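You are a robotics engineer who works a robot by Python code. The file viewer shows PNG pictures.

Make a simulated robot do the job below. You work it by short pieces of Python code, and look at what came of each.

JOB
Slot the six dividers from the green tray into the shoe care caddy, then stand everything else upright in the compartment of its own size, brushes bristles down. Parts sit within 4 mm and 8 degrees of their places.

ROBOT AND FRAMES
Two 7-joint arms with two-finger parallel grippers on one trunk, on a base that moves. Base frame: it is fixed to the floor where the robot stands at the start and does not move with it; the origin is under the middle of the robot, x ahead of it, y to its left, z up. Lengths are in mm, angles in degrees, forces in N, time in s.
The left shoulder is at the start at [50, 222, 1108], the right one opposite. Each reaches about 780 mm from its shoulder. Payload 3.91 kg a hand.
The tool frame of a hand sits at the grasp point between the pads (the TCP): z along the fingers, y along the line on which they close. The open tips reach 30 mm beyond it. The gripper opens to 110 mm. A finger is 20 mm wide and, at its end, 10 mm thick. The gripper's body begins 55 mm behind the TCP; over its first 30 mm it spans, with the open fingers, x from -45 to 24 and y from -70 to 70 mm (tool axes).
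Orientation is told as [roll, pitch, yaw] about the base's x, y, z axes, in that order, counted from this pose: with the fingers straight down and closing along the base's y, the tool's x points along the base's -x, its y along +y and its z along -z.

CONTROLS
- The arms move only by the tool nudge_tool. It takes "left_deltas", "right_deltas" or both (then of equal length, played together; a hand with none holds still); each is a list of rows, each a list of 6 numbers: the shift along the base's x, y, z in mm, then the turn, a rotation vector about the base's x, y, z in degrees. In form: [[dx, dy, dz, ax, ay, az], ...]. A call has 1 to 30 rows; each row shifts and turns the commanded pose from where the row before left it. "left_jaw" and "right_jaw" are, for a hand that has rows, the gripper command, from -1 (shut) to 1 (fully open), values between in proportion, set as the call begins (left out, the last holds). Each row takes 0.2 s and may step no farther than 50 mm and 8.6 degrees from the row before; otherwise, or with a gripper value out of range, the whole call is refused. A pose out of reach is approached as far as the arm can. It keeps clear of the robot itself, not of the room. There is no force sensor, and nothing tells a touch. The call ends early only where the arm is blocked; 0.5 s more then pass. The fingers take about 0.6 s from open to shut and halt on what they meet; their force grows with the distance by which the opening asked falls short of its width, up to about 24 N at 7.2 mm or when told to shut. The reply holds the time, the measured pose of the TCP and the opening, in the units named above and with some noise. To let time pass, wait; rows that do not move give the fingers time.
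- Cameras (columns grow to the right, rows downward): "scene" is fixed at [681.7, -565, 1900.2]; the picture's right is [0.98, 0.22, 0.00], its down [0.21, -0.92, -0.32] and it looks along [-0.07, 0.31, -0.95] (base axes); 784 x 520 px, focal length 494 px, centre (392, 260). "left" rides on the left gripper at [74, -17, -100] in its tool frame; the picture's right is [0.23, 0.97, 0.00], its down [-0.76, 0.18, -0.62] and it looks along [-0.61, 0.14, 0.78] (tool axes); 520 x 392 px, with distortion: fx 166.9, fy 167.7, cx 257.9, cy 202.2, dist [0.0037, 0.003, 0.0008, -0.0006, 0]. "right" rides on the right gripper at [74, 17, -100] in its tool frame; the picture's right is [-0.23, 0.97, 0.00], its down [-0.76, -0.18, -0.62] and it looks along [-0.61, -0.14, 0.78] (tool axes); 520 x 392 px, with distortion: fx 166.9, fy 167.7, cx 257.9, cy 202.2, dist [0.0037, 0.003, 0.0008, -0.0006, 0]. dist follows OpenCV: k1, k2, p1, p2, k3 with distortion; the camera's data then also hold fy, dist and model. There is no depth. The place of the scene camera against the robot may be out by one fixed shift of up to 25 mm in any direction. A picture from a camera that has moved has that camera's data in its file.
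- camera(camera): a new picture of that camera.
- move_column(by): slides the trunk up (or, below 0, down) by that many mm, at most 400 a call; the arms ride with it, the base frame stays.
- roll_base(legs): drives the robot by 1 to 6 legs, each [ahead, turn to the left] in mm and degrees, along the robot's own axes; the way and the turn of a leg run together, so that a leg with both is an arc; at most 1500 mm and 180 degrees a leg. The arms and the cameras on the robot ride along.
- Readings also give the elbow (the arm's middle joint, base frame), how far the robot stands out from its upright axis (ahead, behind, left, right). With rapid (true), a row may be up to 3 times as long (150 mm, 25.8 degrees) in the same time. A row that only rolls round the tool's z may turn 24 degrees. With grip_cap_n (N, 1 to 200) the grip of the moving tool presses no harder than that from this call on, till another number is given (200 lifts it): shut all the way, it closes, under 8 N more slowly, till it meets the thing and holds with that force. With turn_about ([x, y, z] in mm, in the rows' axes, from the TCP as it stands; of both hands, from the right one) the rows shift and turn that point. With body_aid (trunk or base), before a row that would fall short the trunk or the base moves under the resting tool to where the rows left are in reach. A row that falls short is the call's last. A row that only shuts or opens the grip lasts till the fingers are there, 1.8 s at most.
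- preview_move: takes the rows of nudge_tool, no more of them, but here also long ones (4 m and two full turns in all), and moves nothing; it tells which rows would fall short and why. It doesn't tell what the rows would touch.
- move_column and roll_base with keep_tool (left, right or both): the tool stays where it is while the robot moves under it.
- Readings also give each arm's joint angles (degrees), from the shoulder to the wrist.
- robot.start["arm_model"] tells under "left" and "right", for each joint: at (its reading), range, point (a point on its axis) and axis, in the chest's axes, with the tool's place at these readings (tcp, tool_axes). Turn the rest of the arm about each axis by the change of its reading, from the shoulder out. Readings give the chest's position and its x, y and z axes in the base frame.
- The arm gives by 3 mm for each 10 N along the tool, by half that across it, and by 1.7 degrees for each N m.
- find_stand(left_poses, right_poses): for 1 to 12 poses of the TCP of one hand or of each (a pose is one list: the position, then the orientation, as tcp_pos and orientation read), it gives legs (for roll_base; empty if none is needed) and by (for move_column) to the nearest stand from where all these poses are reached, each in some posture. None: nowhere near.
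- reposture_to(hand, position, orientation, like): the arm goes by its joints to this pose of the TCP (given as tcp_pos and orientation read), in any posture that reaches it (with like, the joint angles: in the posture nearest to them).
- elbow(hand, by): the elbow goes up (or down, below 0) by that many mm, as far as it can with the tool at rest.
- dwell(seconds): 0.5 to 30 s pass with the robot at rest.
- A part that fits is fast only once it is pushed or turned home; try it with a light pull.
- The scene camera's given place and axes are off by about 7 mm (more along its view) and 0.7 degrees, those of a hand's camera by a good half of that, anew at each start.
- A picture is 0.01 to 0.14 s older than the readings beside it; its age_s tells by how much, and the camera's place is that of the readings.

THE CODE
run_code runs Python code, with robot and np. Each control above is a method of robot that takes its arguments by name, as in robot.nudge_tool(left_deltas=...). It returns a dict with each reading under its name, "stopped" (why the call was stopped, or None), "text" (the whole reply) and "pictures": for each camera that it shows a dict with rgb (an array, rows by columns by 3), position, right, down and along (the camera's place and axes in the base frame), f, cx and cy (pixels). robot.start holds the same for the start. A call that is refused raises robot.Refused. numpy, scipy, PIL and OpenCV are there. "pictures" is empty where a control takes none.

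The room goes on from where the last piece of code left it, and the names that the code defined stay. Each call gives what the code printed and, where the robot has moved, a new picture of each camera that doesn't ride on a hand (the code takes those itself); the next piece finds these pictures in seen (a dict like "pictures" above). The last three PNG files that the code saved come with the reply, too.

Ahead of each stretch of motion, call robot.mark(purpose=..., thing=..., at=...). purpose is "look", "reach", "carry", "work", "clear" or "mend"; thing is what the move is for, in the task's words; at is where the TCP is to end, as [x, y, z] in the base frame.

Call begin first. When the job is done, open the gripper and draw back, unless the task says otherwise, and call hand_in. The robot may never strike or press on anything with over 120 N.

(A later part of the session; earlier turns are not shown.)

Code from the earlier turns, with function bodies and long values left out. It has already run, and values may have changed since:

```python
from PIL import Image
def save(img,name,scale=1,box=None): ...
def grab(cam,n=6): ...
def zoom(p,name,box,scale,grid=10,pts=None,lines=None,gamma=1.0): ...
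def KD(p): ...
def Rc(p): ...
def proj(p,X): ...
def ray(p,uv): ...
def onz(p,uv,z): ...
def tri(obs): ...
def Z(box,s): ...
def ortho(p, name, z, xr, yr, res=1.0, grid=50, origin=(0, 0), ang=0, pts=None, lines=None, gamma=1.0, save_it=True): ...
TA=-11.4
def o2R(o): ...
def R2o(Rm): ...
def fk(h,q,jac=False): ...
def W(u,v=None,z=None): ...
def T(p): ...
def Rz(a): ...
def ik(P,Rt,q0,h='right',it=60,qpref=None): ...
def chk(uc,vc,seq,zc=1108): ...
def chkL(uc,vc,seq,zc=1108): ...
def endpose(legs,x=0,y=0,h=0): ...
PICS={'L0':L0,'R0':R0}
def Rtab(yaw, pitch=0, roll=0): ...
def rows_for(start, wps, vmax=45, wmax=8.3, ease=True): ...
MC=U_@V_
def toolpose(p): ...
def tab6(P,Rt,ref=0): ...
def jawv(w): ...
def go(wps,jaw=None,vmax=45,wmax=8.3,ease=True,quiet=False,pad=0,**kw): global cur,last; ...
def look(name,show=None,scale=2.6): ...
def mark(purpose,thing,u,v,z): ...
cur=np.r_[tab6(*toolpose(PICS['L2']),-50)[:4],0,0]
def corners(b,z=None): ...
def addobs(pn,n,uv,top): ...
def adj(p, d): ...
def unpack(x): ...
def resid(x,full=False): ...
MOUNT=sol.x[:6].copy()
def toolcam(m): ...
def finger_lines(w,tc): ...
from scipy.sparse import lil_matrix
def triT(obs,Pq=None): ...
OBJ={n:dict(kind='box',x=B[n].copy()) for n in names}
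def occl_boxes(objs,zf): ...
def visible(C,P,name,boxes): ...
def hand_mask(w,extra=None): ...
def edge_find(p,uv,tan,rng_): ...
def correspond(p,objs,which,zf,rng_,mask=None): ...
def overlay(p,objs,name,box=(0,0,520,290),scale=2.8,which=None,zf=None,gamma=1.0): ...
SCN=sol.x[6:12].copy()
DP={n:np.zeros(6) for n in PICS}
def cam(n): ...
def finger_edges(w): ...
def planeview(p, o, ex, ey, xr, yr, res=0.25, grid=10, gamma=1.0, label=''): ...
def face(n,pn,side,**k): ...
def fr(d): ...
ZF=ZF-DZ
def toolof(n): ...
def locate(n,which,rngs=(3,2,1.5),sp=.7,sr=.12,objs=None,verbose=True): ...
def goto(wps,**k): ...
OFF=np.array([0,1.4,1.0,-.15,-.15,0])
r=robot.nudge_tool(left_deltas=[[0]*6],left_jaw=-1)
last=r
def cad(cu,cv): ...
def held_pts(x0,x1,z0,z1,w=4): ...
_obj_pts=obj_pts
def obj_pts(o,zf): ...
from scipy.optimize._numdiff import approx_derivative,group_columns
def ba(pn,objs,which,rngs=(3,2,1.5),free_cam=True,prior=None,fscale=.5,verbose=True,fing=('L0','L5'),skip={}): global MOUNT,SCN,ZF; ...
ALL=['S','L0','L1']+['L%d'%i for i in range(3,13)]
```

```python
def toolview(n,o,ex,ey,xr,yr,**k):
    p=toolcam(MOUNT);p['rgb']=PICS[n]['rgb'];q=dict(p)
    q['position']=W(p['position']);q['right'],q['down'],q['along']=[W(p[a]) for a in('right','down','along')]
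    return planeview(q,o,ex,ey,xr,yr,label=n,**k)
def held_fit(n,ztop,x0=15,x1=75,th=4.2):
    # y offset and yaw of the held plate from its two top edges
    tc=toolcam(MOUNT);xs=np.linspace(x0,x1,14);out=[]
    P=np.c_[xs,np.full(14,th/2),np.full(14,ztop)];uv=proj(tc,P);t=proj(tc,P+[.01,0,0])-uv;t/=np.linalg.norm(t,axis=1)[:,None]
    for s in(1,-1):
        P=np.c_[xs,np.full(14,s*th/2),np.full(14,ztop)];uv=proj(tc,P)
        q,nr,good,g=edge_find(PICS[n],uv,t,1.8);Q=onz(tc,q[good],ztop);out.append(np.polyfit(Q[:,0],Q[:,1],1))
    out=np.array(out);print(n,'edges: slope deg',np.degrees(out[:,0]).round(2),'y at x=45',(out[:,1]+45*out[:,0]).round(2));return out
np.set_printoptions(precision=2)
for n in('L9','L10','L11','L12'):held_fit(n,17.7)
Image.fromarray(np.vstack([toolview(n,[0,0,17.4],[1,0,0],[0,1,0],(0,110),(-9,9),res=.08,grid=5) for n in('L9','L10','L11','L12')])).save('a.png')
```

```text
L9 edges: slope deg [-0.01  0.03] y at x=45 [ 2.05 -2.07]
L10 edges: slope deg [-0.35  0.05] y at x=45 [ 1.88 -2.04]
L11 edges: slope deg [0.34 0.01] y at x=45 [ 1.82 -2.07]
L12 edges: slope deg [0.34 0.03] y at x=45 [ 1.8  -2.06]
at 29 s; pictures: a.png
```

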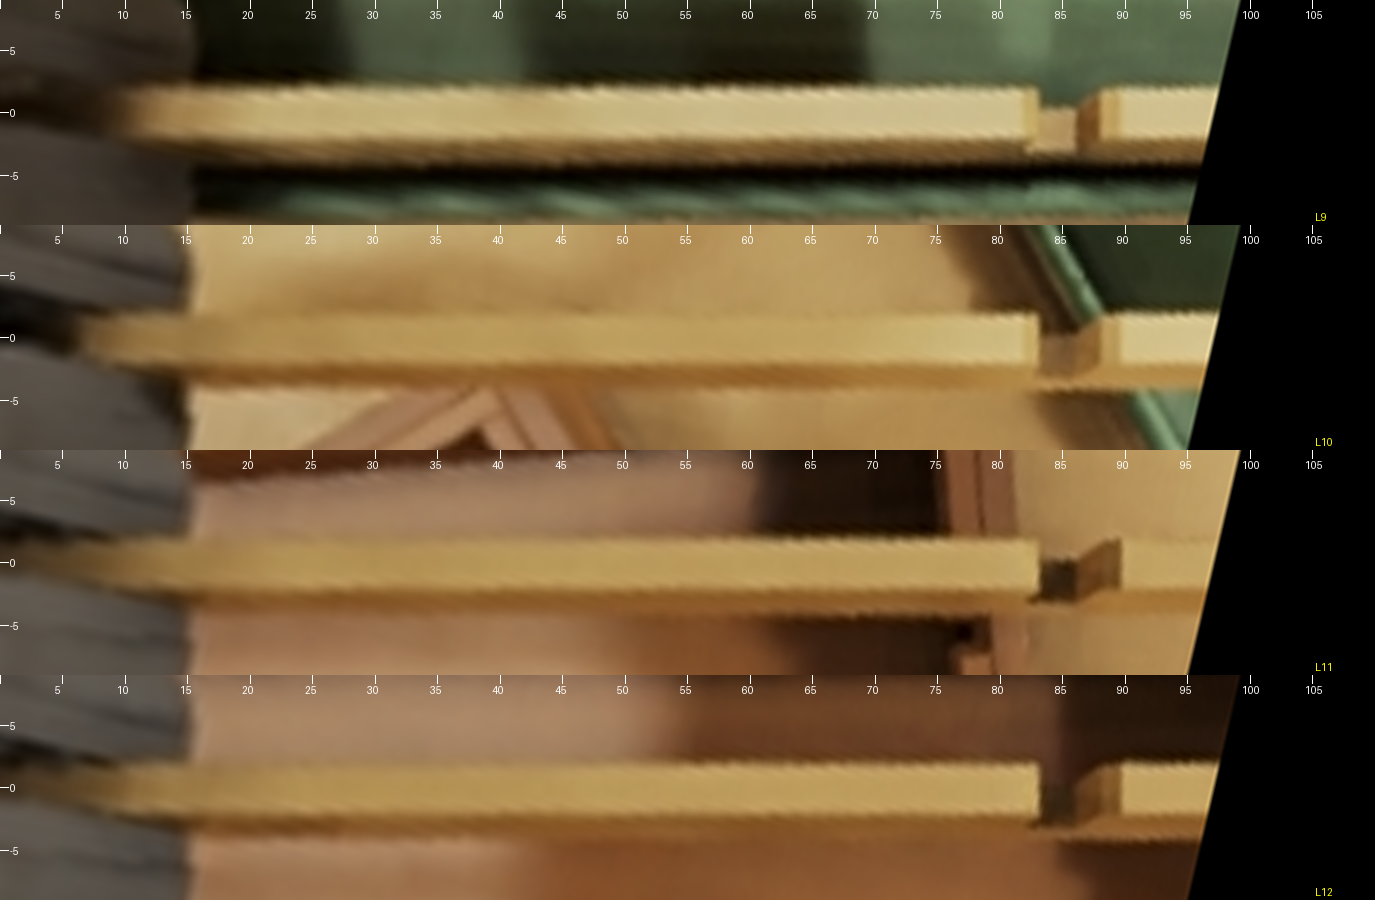

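```python
np.set_printoptions(precision=2)
def meas(): return tab6(np.array(last['left_tcp_pos']),o2R(last['left_orientation']),cur[3])
def sense(n,which,held=None,wt=.8,**k):
    global OFF
    look(n)
    if held is not None: PICS[n]['held']=held
    t=locate(n,which,**k);m=meas();e=wt*t+(1-wt)*m
    e[3:]=.6*t[3:]+.4*m[3:]
    OFF=e-cur;print('pose',e,'OFF',OFF);return e
OFF=np.array([-.9,.6,.7,.05,.1,.05])
CY=OBJ['caddy']['x'][2]
tgt=np.array([*cad(-38.1,-11.0),937,90+CY,.36,0]);print(tgt)
goto(tgt,vmax=25)
HELD=held_pts(-150,120,17,48)
e=sense('L13',['caddy'],HELD);print('err',e-tgt)
overlay(cam('L13'),OBJ,'a.png',(60,0,400,240),4,['caddy'])
```

```text
[863.87 166.06 937.    88.87   0.36   0.  ]
t 30.1 cmd [864.77 165.46 936.3   88.82   0.26  -0.05] meas [865.54 164.63 936.2   88.9    0.4   -0.  ] w 2.9 q [102.7, 94.8, -97.6, 64.2, -92.9, 93.9, -71.6]
L13 tool from camera [865.1, 166.52, 936.43, 88.8, 0.41, -0.14]
L13 located [863.74, 165.82, 936.46, 88.94, 0.4, -0.05] n 135 rms 0.13
pose [864.1  165.58 936.4   88.92   0.4   -0.03] OFF [-0.67  0.12  0.1   0.1   0.14  0.02]
err [ 0.23 -0.48 -0.6   0.05  0.04 -0.03]
at 30 s; pictures: scene, a.png
```

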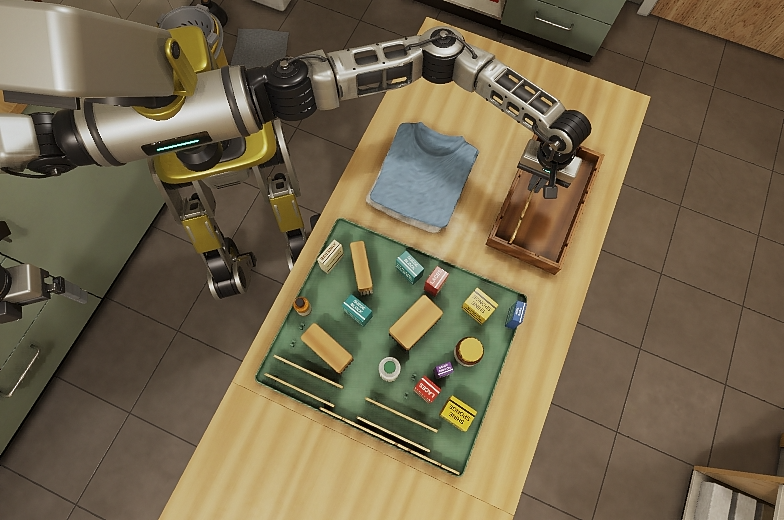

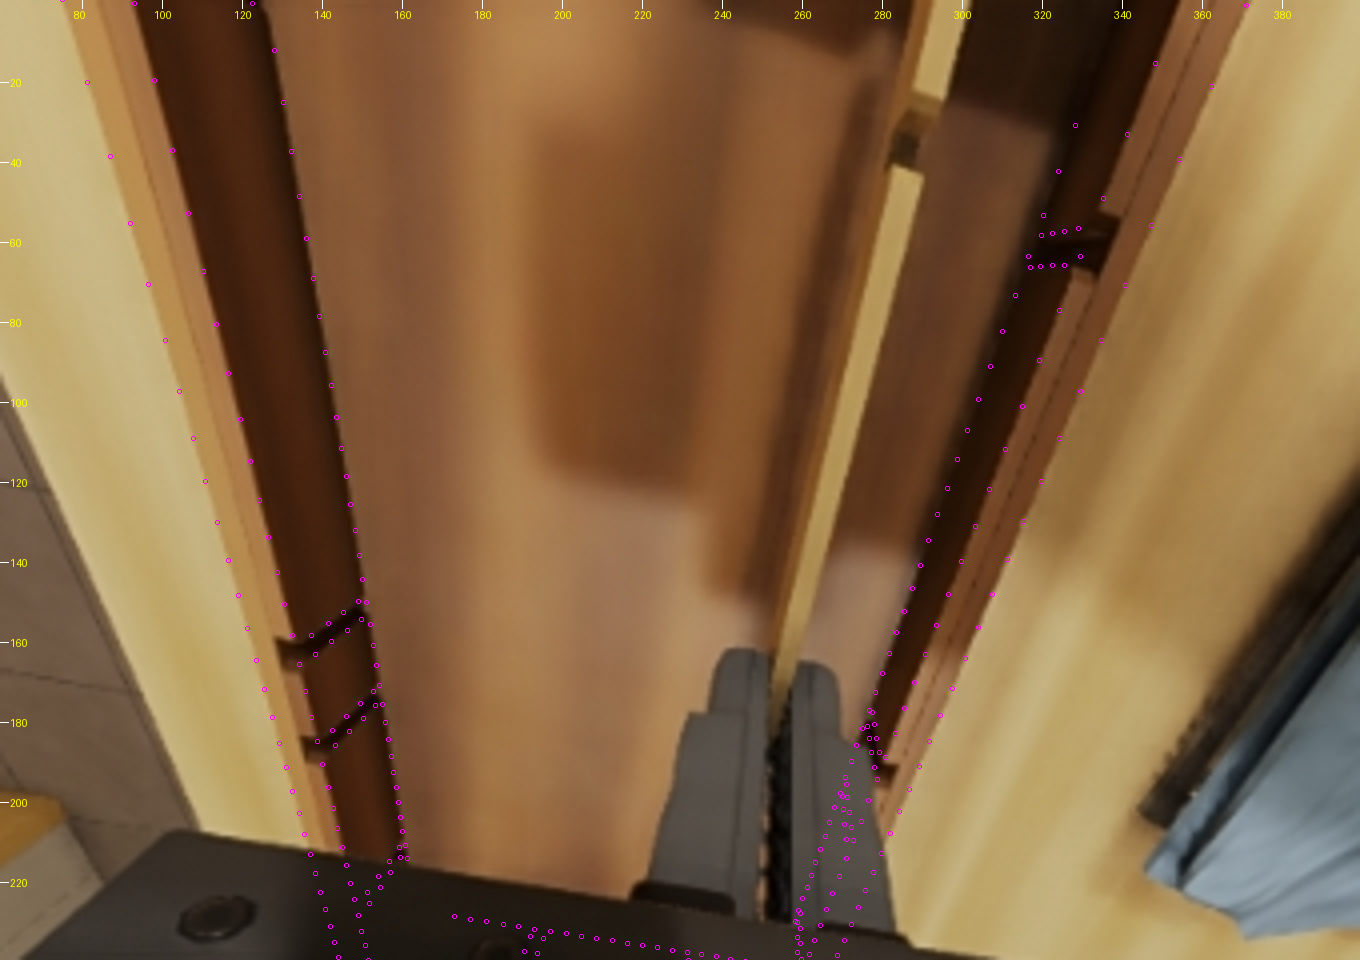

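```python
mark('work','long divider',tgt[0],tgt[1],898)
OFF[:2]=[-.85,.3]
tgt[2]=922;goto(tgt,vmax=8)
e=sense('L14',['caddy'],HELD);print('err',e-tgt)
Image.fromarray(np.vstack([toolview(n,[0,0,17.4],[1,0,0],[0,1,0],(0,110),(-9,9),res=.08,grid=5) for n in('L13','L14')])).save('a.png')
```

```text
t 31.0 cmd [864.72 165.76 921.9   88.77   0.22  -0.02] meas [865.51 166.26 923.    88.9    0.4   -0.  ] w 2.9 q [101.1, 94.8, -99.1, 64.0, -91.5, 91.2, -71.7]
L14 tool from camera [864.26, 166.76, 923.62, 88.85, 0.36, -0.07]
L14 located [864.28, 166.24, 923.04, 88.94, 0.35, -0.09] n 124 rms 0.14
pose [864.53 166.24 923.03  88.92   0.37  -0.05] OFF [-0.19  0.48  1.13  0.16  0.15 -0.03]
err [ 0.66  0.18  1.03  0.05  0.01 -0.05]
at 31 s; pictures: scene, a.png
```

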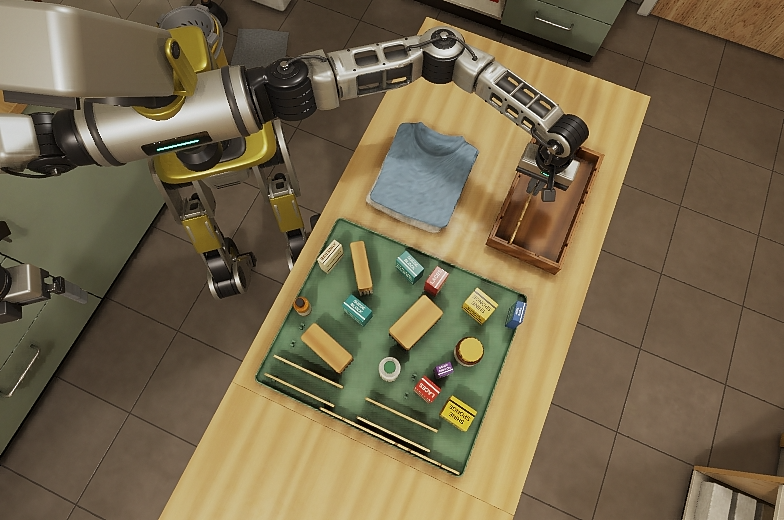

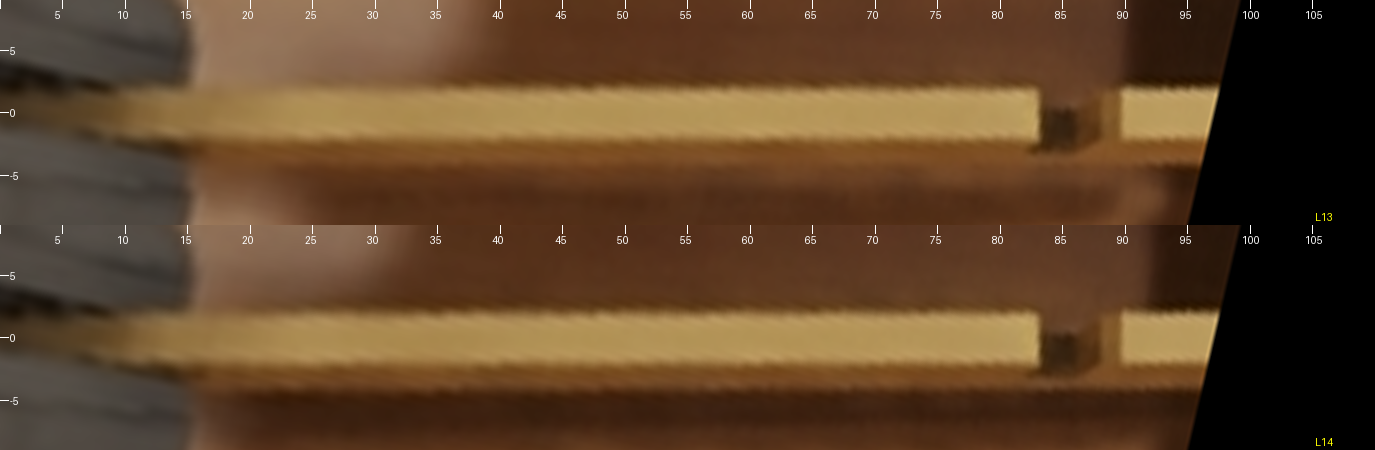

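```python
OFF[:3]=[-.35,.45,.7]
tgt[2]=896.5;goto(tgt,vmax=10)
e=sense('L15',['caddy'],HELD);print('err',e-tgt)
Image.fromarray(np.vstack([toolview(n,[0,0,17.4],[1,0,0],[0,1,0],(0,110),(-9,9),res=.08,grid=5) for n in('L14','L15')])).save('a.png')
overlay(cam('L15'),OBJ,'b.png',(20,0,440,240),3.3,['caddy'])
```

```text
t 32.0 cmd [864.22 165.61 895.8   88.71   0.21   0.03] meas [863.4  166.13 898.5   88.9    0.4   -0.1 ] w 2.9 q [98.3, 94.8, -101.9, 64.1, -88.8, 86.1, -71.6]
L15 tool from camera [864.32, 165.08, 898.72, 88.87, 0.47, -0.24]
L15 located [863.39, 165.93, 899.0, 88.92, 0.37, -0.21] n 105 rms 0.14
pose [863.39 165.97 898.9   88.91   0.38  -0.17] OFF [-0.83  0.36  3.1   0.2   0.17 -0.2 ]
err [-0.48 -0.09  2.4   0.04  0.02 -0.17]
at 32 s; pictures: scene, a.png, b.png
```

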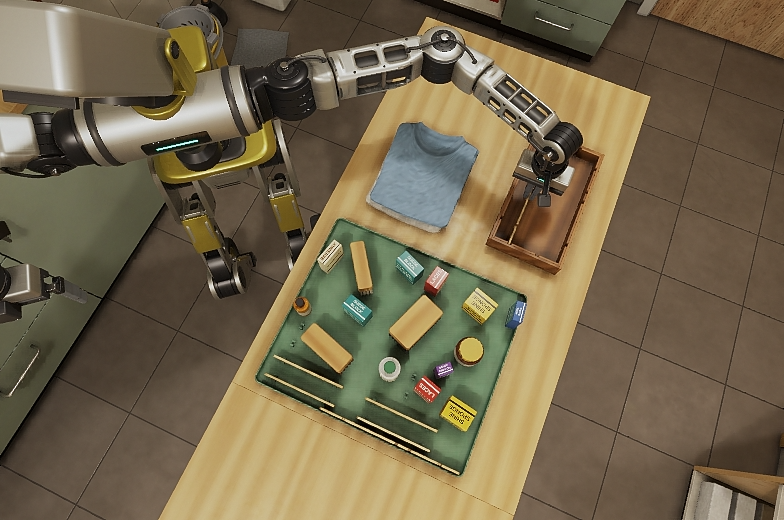

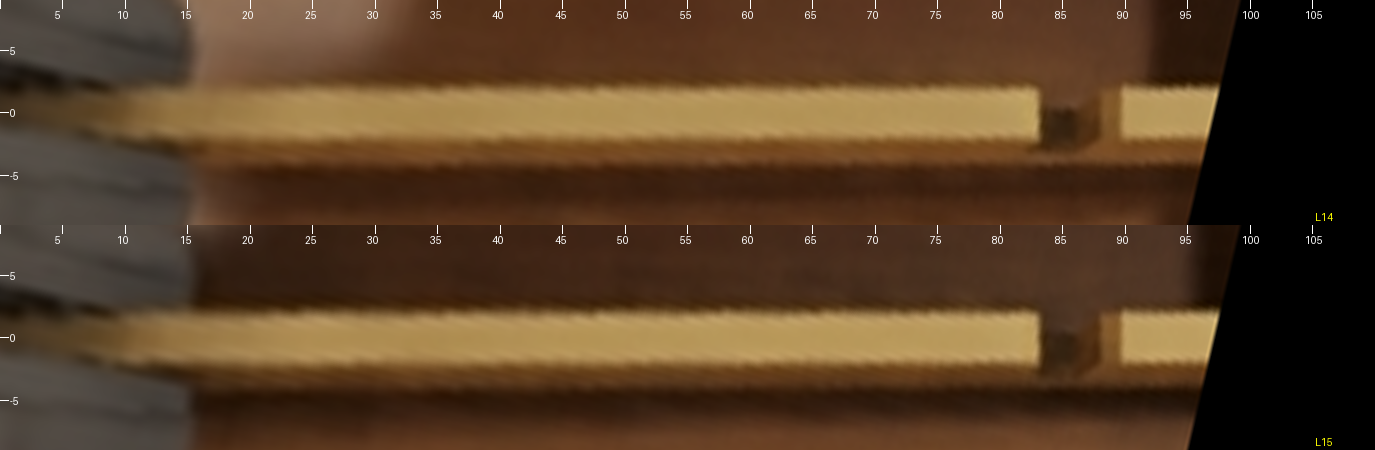

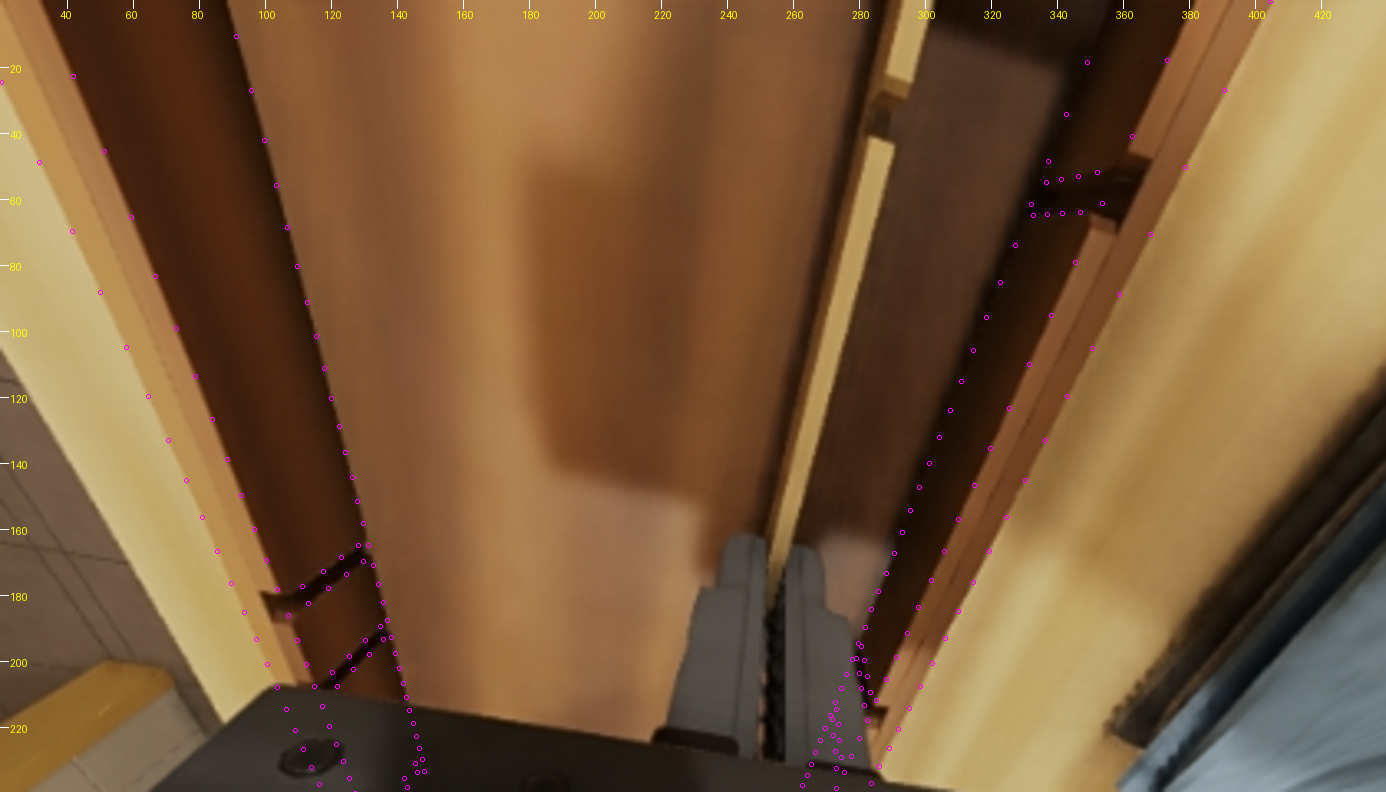

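```python
OFF=np.array([-.5,.4,.6,.1,.1,0])
mark('clear','long divider',tgt[0],tgt[1],960)
r=robot.nudge_tool(left_deltas=[[0,0,2,0,0,0]],left_jaw=jawv(14));cur[2]+=2;last=r
goto([(tgt[0],tgt[1],930,tgt[3]),(835,110,985,80)],vmax=35)
OBJ['A']['x']=np.array([*cad(-38.1,0),90+CY,297,4.2,880.5]);OBJ['A']['zb']=851.3
look('L16');locate('L16',['caddy']);overlay(cam('L16'),OBJ,'a.png',which=['caddy','A'])
for pn in('S','L0','L1','L3'):
    p=cam(pn);vs=np.linspace(-700,550,60);P=np.c_[np.full(60,445.),vs,np.full(60,ZF[1])]
    uv=proj(p,W(P));H,Wd=p['rgb'].shape[:2];ok=(uv[:,0]>8)&(uv[:,0]<Wd-8)&(uv[:,1]>8)&(uv[:,1]<(H-8 if pn=='S' else 190))&(((W(P)-p['position'])@Rc(p)[2])>50)
    t=proj(p,W(P+[0,1,0]))-uv;t/=np.linalg.norm(t,axis=1)[:,None];q,nr,good,g=edge_find(p,uv[ok],t[ok],5)
    Q=T(onz(p,q[good],ZF[1]));print(pn,Q[::4,:2].round(0).tolist())
```

```text
t 34.4 cmd [835.5 109.6 984.4  79.9  -0.1   0. ] meas [835.46 110.41 984.5   80.1   -0.1    0.1 ] w 14.2 q [102.7, 94.5, -88.8, 77.1, -94.3, 103.4, -67.7]
L16 tool from camera [835.02, 109.82, 983.91, 80.05, -0.15, 0.05]
L16 located [834.28, 110.02, 985.2, 80.12, -0.25, 0.05] n 223 rms 0.31
S [[446.0, -700.0], [445.0, -615.0], [445.0, -531.0], [445.0, -446.0], [444.0, -361.0], [444.0, -276.0], [444.0, -191.0], [443.0, -107.0], [443.0, -22.0], [443.0, 63.0], [442.0, 148.0], [442.0, 233.0], [441.0, 317.0], [441.0, 402.0], [441.0, 487.0]]
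L0 [[443.0, -317.0], [442.0, -233.0], [442.0, -148.0], [442.0, -64.0], [441.0, 21.0], [441.0, 105.0], [441.0, 189.0], [440.0, 273.0], [440.0, 357.0]]
L1 [[443.0, -636.0], [443.0, -551.0], [443.0, -467.0], [443.0, -382.0], [442.0, -298.0], [442.0, -213.0], [442.0, -129.0]]
L3 [[445.0, -382.0], [444.0, -297.0], [443.0, -213.0], [443.0, -129.0], [442.0, -45.0]]
at 34 s; pictures: scene, a.png
```

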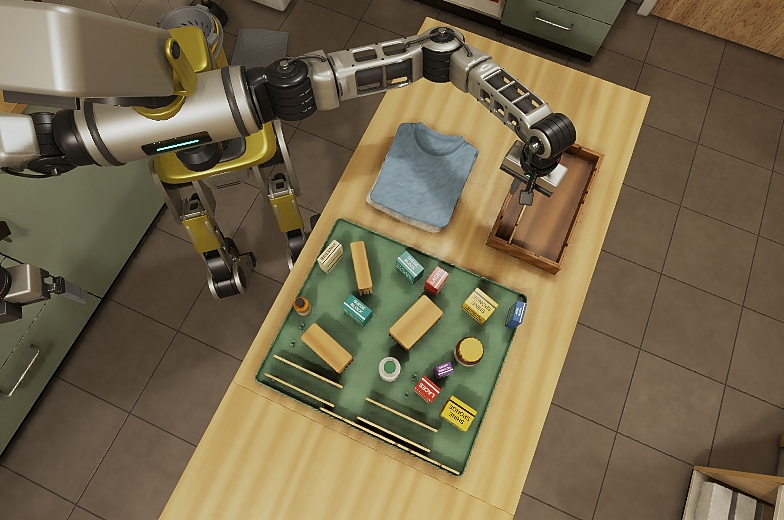

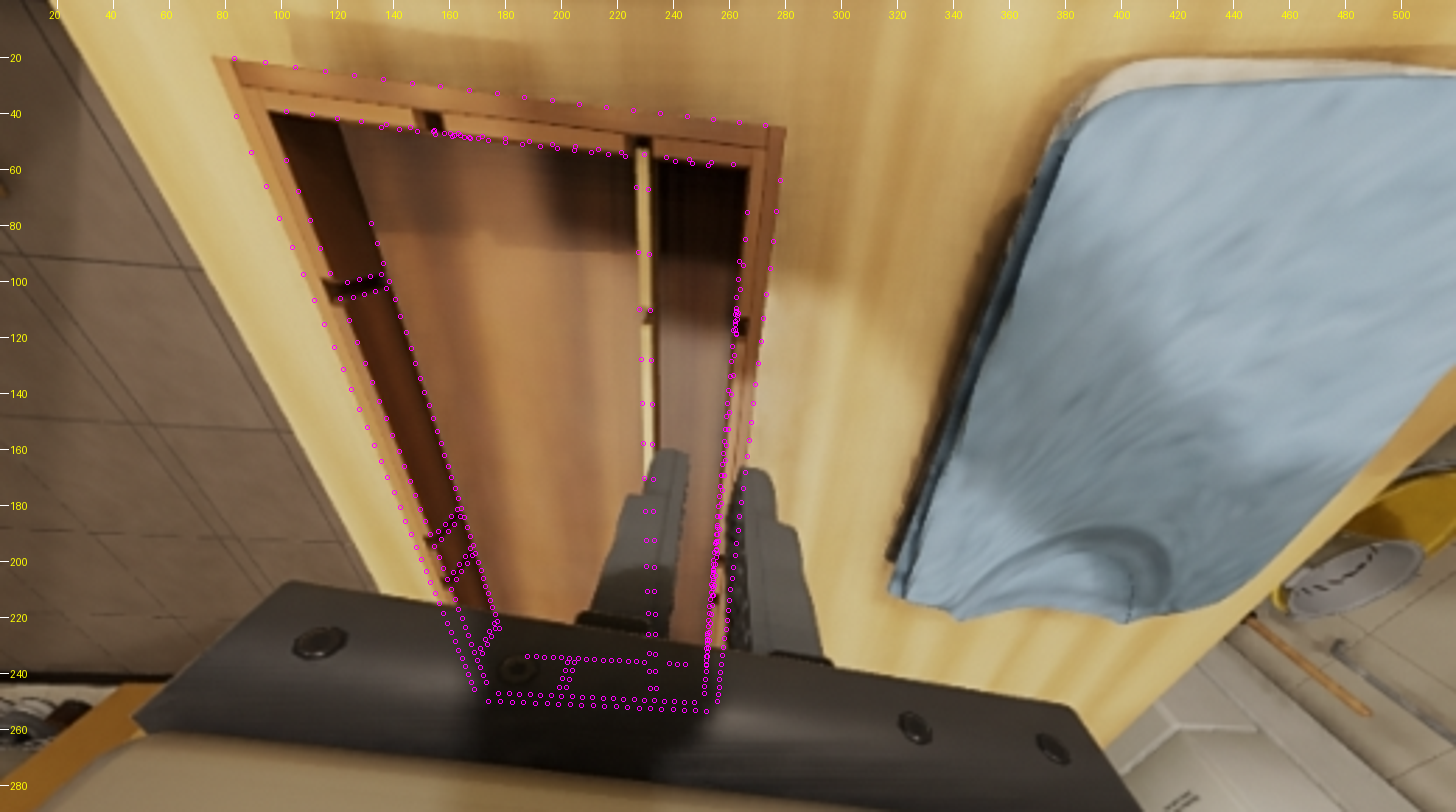

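```python
def base_state(r):
    c=T(r['chest position']);ax=np.array(r['chest axes'])
    return c,r['robot x, y, heading'][2]-TA
def roll(legs,**k):
    global cur,last
    c0,h0=base_state(last);r=robot.roll_base(legs=legs,**k);last=r;c1,h1=base_state(r)
    m=tab6(np.array(r['left_tcp_pos']),o2R(r['left_orientation']),cur[3]+h1-h0);cur=m-OFF
    print('t',r['time'],r['stopped'],'chest',c1,'heading %.1f'%h1,'tcp',m);return r
print(base_state(last))
mark('reach','long divider',687,-447.8,891)
roll([[0,-39.4],[-70,0]])
look('L17');locate('L17',[n for n in OBJ if n not in('A','caddy')]);overlay(cam('L17'),OBJ,'a.png')
```

```text
(array([ 157.61,  -55.14, 1110.1 ]), -50.2)
t 37.5 None chest [ 158.03   15.64 1109.3 ] heading -90.0 tcp [ 785.08 -291.37  984.5    40.4     0.     -0.3 ]
L17 tool from camera [785.05, -291.38, 985.63, 40.31, -0.01, -0.28]
L17 located [783.09, -291.55, 985.32, 40.28, 0.03, -0.25] n 385 rms 0.33
at 37 s; pictures: scene, a.png
```

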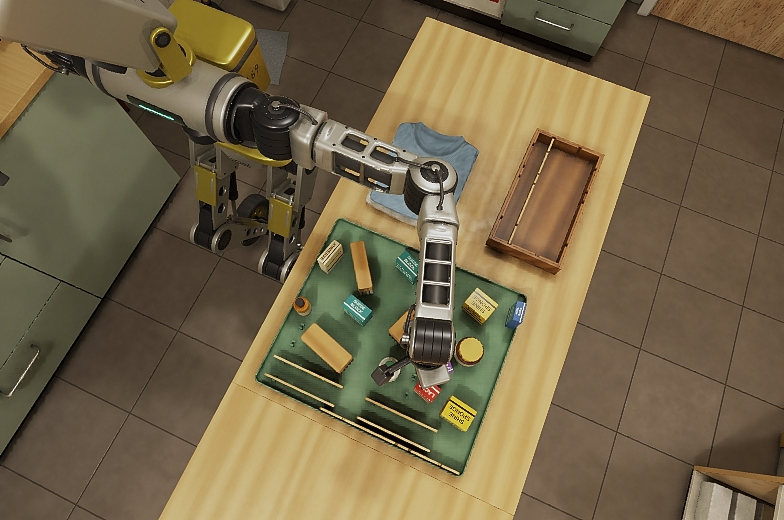

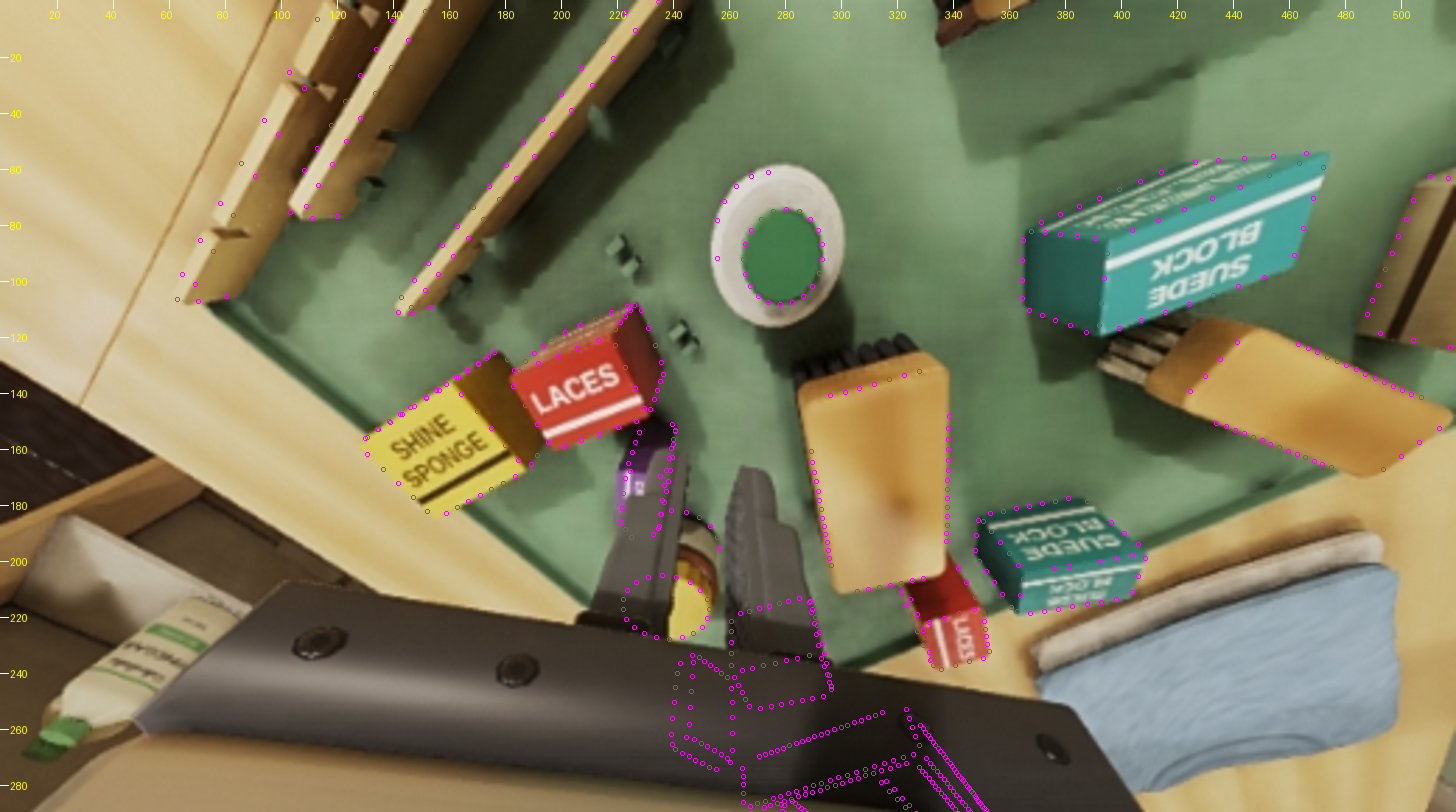

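```python
goto((705,-425,965,5));look('L18','a.png')
goto((688,-447.8,912,0.2),vmax=25);look('L19','b.png')
TRAY=[n for n in OBJ if n not in('A','caddy')]
ALL+=['L17','L18','L19']
SKIP={n:('A',) for n in PICS}
for n in ('L17','L18','L19'):locate(n,TRAY)
ba(ALL,OBJ,TRAY+['caddy'],rngs=(2.5,1.5),skip=SKIP)
for n in ALL[-3:]:print(n,DP[n].round(2).tolist(),toolof(n).round(2).tolist())
overlay(cam('L19'),OBJ,'c.png',(130,0,400,240),4.5)
```

```text
t 39.7 cmd [ 705.5 -425.4  964.4    4.9   -0.1    0. ] meas [ 705.37 -424.76  965.7     5.2    -0.2     0.2 ] w 14.2 q [96.0, 72.4, -89.2, 67.0, -91.1, 96.9, -90.4]
L18 tool from camera [706.57, -425.17, 965.92, 5.18, -0.13, 0.18]
t 40.9 cmd [ 688.5 -448.2  911.4    0.1   -0.1    0. ] meas [ 688.46 -447.65  912.4     0.2    -0.3     0.4 ] w 14.2 q [90.0, 68.5, -92.1, 65.0, -89.3, 88.4, -93.2]
L19 tool from camera [687.96, -447.15, 912.31, 0.28, -0.09, 0.3]
L17 located [783.09, -291.55, 985.32, 40.28, 0.03, -0.25] n 385 rms 0.33
L18 located [704.83, -424.3, 965.29, 5.21, -0.07, 0.32] n 292 rms 0.32
L19 located [686.67, -446.45, 911.92, 0.3, -0.18, 0.44] n 196 rms 0.39
n 6402 rms 0.255 mount [4.15, 2.76, 4.43, -0.07, 0.22, -0.29] [0.09, 0.11, 0.11, 0.02, 0.03, 0.03] ZF [843.44 841.01]
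bees    [517.36, -157.3, 77.01, 56.89, 16.96, 908.73] sd [0.2, 0.2, 0.2, 0.2, 0.2, 0.2]
suede1  [683.54, -108.46, -22.24, 56.17, 30.41, 898.57] sd [0.1, 0.1, 0.2, 0.1, 0.1, 0.2]
laces1  [748.13, -114.84, 78.53, 42.03, 30.44, 906.6] sd [0.1, 0.1, 0.1, 0.1, 0.1, 0.2]
shine1  [852.9, -124.35, -17.15, 56.51, 42.59, 894.33] sd [0.2, 0.2, 0.2, 0.2, 0.2, 0.3]
blue    [927.19, -113.72, -82.65, 42.71, 18.29, 912.59] sd [0.4, 0.3, 0.8, 0.4, 0.6, 0.4]
suede2  [622.09, -240.62, -15.12, 56.33, 30.29, 898.72] sd [0.1, 0.1, 0.1, 0.1, 0.1, 0.2]
purple  [832.51, -279.93, 42.64, 30.44, 17.06, 902.21] sd [0.2, 0.2, 0.6, 0.3, 0.3, 0.5]
laces2  [818.11, -329.72, -16.29, 42.6, 30.7, 905.99] sd [0.3, 0.2, 0.3, 0.3, 0.2, 0.5]
shine2  [891.72, -345.83, -9.03, 56.74, 42.93, 893.61] sd [0.4, 0.2, 0.2, 0.3, 0.2, 0.4]
brN     [589.37, -152.39, -54.35, 106.1, 30.78, 897.67] sd [0.2, 0.2, 0.2, 0.2, 0.1, 0.2]
brL     [744.02, -215.44, 69.62, 106.33, 56.26, 897.89] sd [0.1, 0.1, 0.1, 0.1, 0.1, 0.2]
brM     [600.43, -338.44, -16.05, 106.33, 42.74, 897.52] sd [0.2, 0.2, 0.2, 0.3, 0.1, 0.2]
B       [787.04, -447.84, 0.27, 297.56, 4.17, 871.68] sd [0.5, 0.2, 0.1, 0.8, 0.1, 0.4]
s1      [584.55, -395.03, 0.18, 155.47, 4.32, 872.89] sd [0.3, 0.2, 0.1, 0.4, 0.1, 0.2]
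s2      [584.49, -434.59, 0.23, 155.82, 4.3, 872.31] sd [0.3, 0.2, 0.1, 0.4, 0.1, 0.3]
s3      [789.78, -393.79, 0.35, 154.76, 4.18, 872.6] sd [0.4, 0.2, 0.1, 0.7, 0.1, 0.3]
s4      [790.76, -433.52, 0.49, 155.3, 4.39, 872.38] sd [0.5, 0.2, 0.1, 0.8, 0.1, 0.4]
bottO   [512.83, -280.01, 15.15, 894.5, 8.66, 912.21] sd [0.2, 0.2, 0.1, 4.0, 0.1, 0.2]
bottW   [733.62, -323.78, 21.54, 904.5, 11.68, 920.36] sd [0.2, 0.2, 0.1, 4.0, 0.1, 0.2]
jar     [867.57, -222.73, 28.26, 887.5, 23.55, 900.01] sd [0.3, 0.3, 0.3, 4.0, 0.2, 0.5]
caddy   [902.23, 176.46, -1.05, 167.83, 309.55, 884.62, 9.79, 850.96, 109.51, 45.45, 17.31, -96.82, -38.08, 25.92, 5.0] sd [0.2, 0.3, 0.0, 0.2, 0.4, 0.2, 0.0, 0.3, 0.4, 0.3, 0.3, 0.2, 4.0, 0.4, 0.2]
L17 [0.69, -0.64, -0.33, 0.05, 0.02, 0.01] [783.98, -291.58, 985.42, 40.32, 0.05, -0.27]
L18 [0.59, -0.51, -0.24, 0.04, 0.09, 0.03] [705.72, -424.62, 965.73, 5.21, -0.06, 0.25]
L19 [0.23, -0.1, -0.24, -0.03, 0.05, -0.0] [687.72, -446.87, 912.48, 0.31, -0.11, 0.34]
at 41 s; pictures: scene, a.png, b.png, c.png
```

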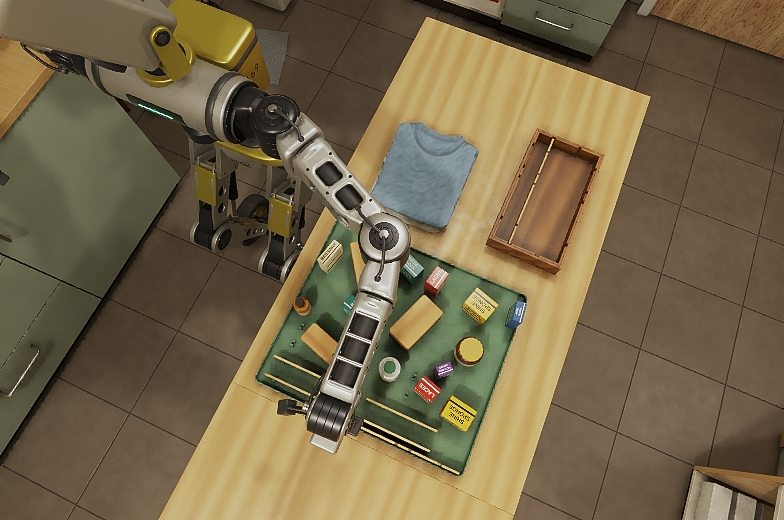

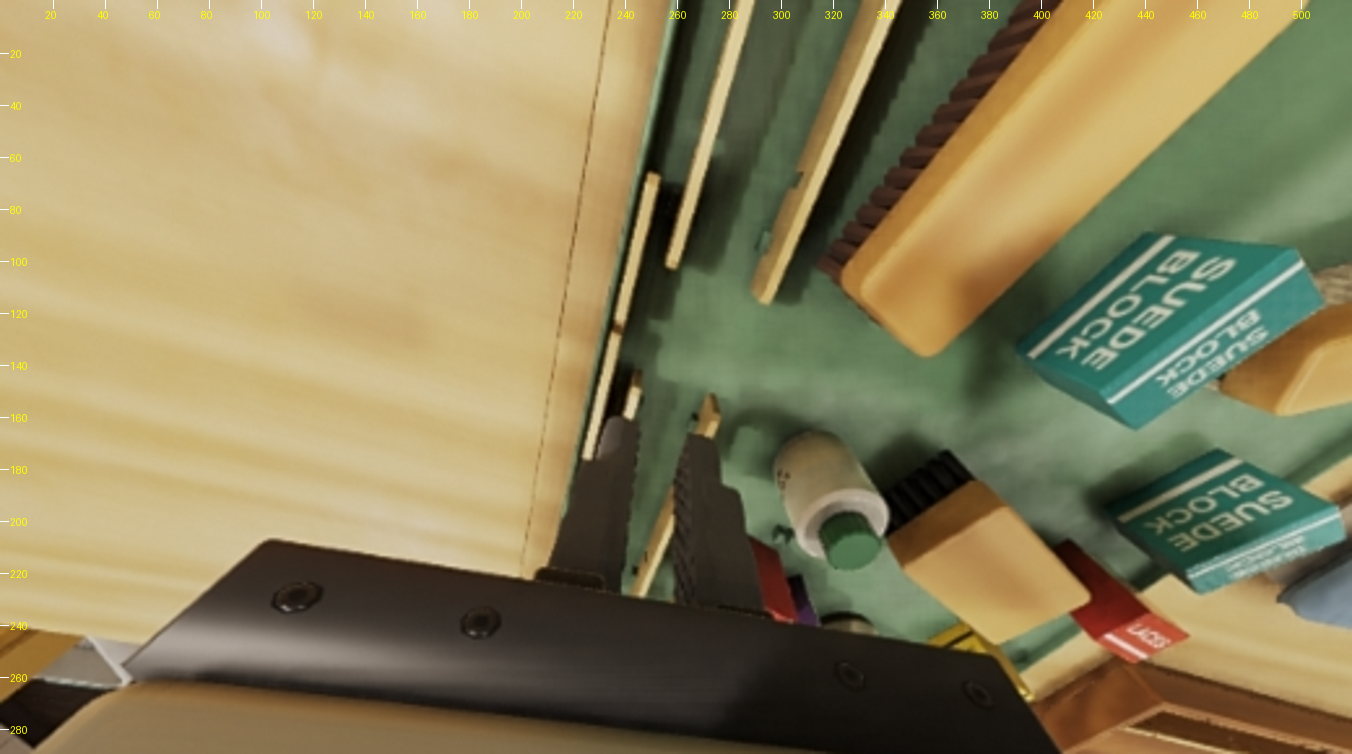

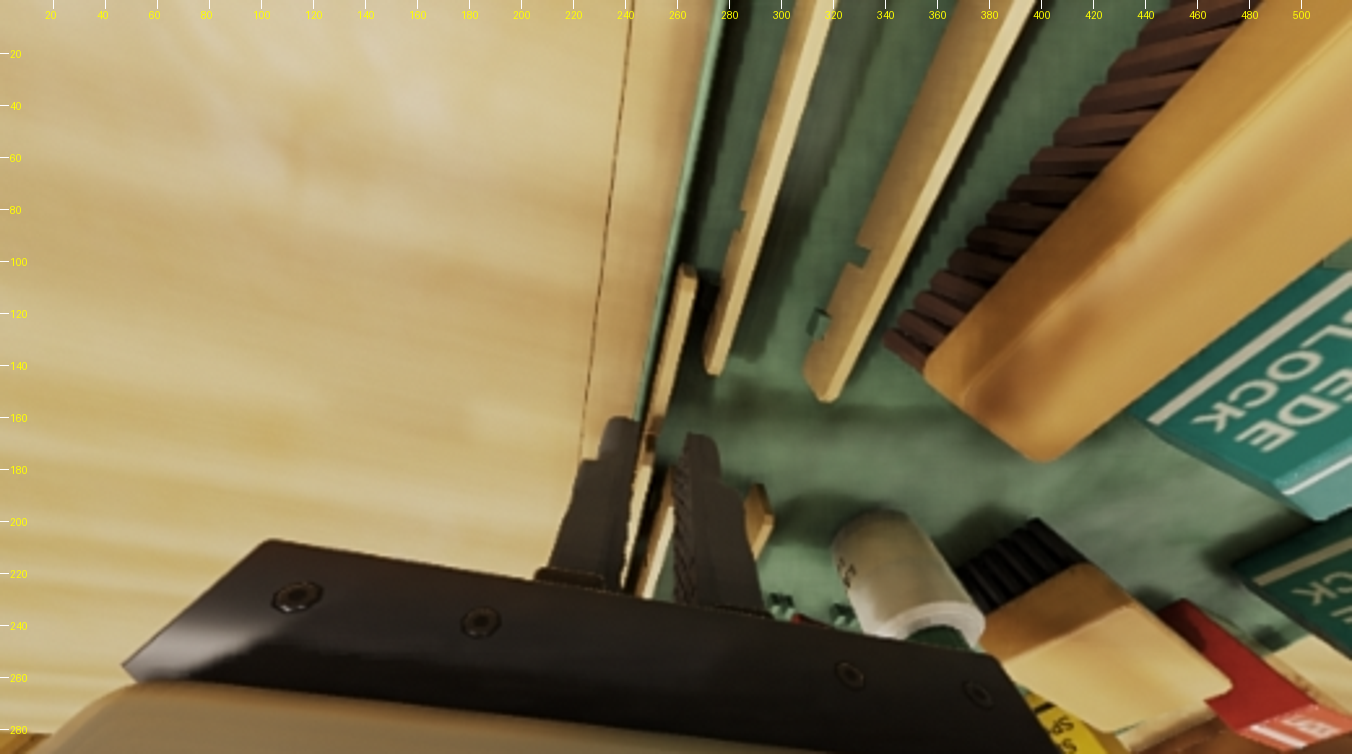

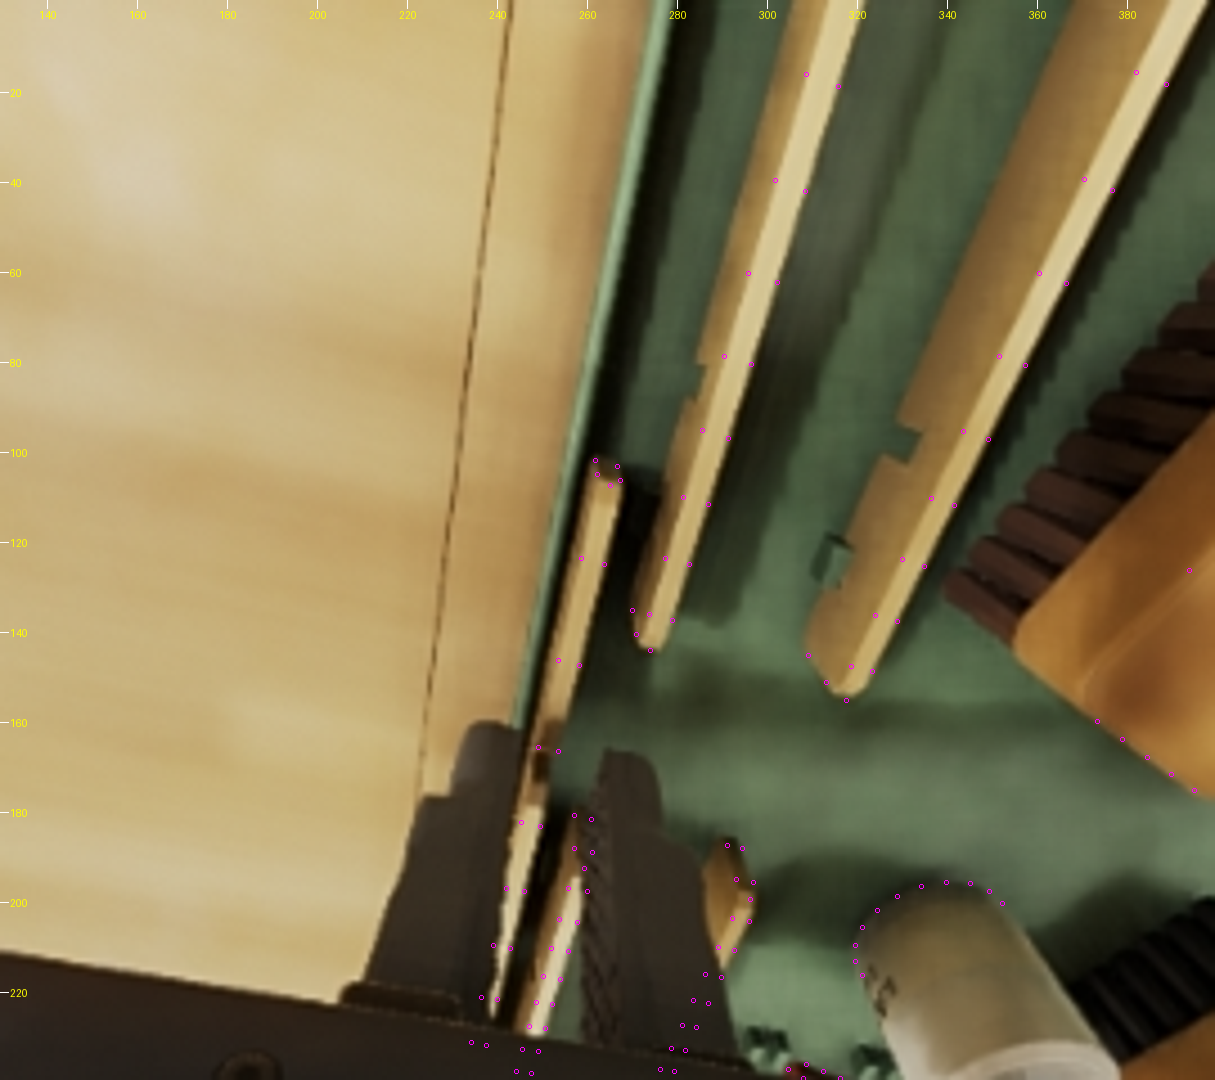

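```python
OFF=np.array([-.7,1.2,1.0,.17,-.05,.35])
goto((690.4,-448.3,889.5,0.27),vmax=15)
def grip(**k):
    global last
    r=robot.nudge_tool(left_deltas=[[0]*6],left_jaw=-1,**k);last=r;print('grip',r['left_gripper_width'],meas());return r
grip()
e=sense('L20',[n for n in TRAY if n!='B']);GB=e.copy()
held_fit('L20',e[2]-872.3,16,46)
Image.fromarray(np.vstack([toolview(n,[0,0,e[2]-872.3],[1,0,0],[0,1,0],(0,110),(-12,12),res=.08,grid=5) for n in('L20',)])).save('a.png')
```

```text
t 41.7 cmd [ 691.1  -449.5   888.5     0.1     0.05   -0.35] meas [ 689.84 -447.37  890.      0.3     0.1    -0.4 ] w 14.2 q [87.0, 68.3, -92.4, 64.1, -88.6, 84.6, -94.0]
grip 3.5 [ 689.74 -447.39  890.      0.3     0.1    -0.4 ]
L20 tool from camera [689.0, -447.97, 889.6, 0.29, 0.17, -0.29]
L20 located [689.45, -448.61, 889.47, 0.17, 0.22, -0.34] n 145 rms 0.29
pose [ 689.51 -448.37  889.58    0.22    0.17   -0.37] OFF [-1.59  1.13  1.08  0.12  0.12 -0.02]
L20 edges: slope deg [ 0.03 -0.01] y at x=45 [ 2.05 -2.2 ]
at 42 s; pictures: scene, a.png
```

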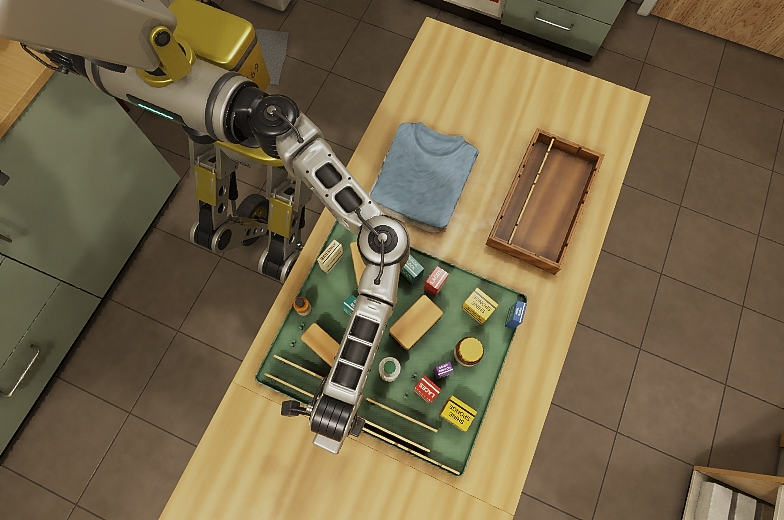

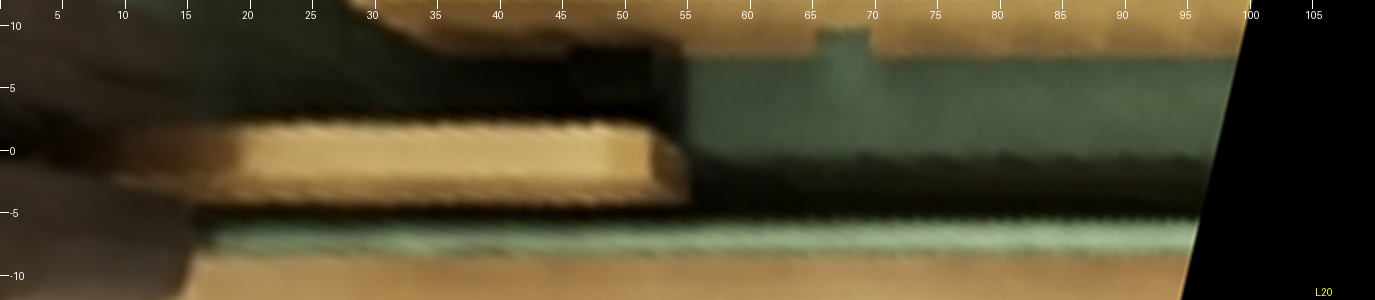

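```python
OFF=np.array([-1.0,1.1,1.0,.12,.1,0])
mark('carry','long divider',*cad(26,-96.8),898)
goto([(690,-448.3,920,0.27),(690,-440,990,0.27)],vmax=30)
look('L21')
Image.fromarray(np.vstack([toolview(n,[0,0,17.3],[1,0,0],[0,1,0],(0,110),(-12,12),res=.08,grid=5) for n in('L20','L21')])).save('a.png')
PICS['S2']=grab('scene',2);zoom(PICS['S2'],'b.png',(260,360,520,520),5,20)
```

```text
t 43.8 cmd [ 691.   -441.1   989.      0.15   -0.1     0.  ] meas [ 690.41 -440.63  990.1     0.4    -0.1     0.2 ] w 3.5 q [98.0, 68.7, -87.8, 64.7, -91.7, 100.3, -93.8]
L21 tool from camera [690.22, -440.38, 990.69, 0.22, -0.01, 0.27]
at 44 s; pictures: scene, a.png, b.png
```

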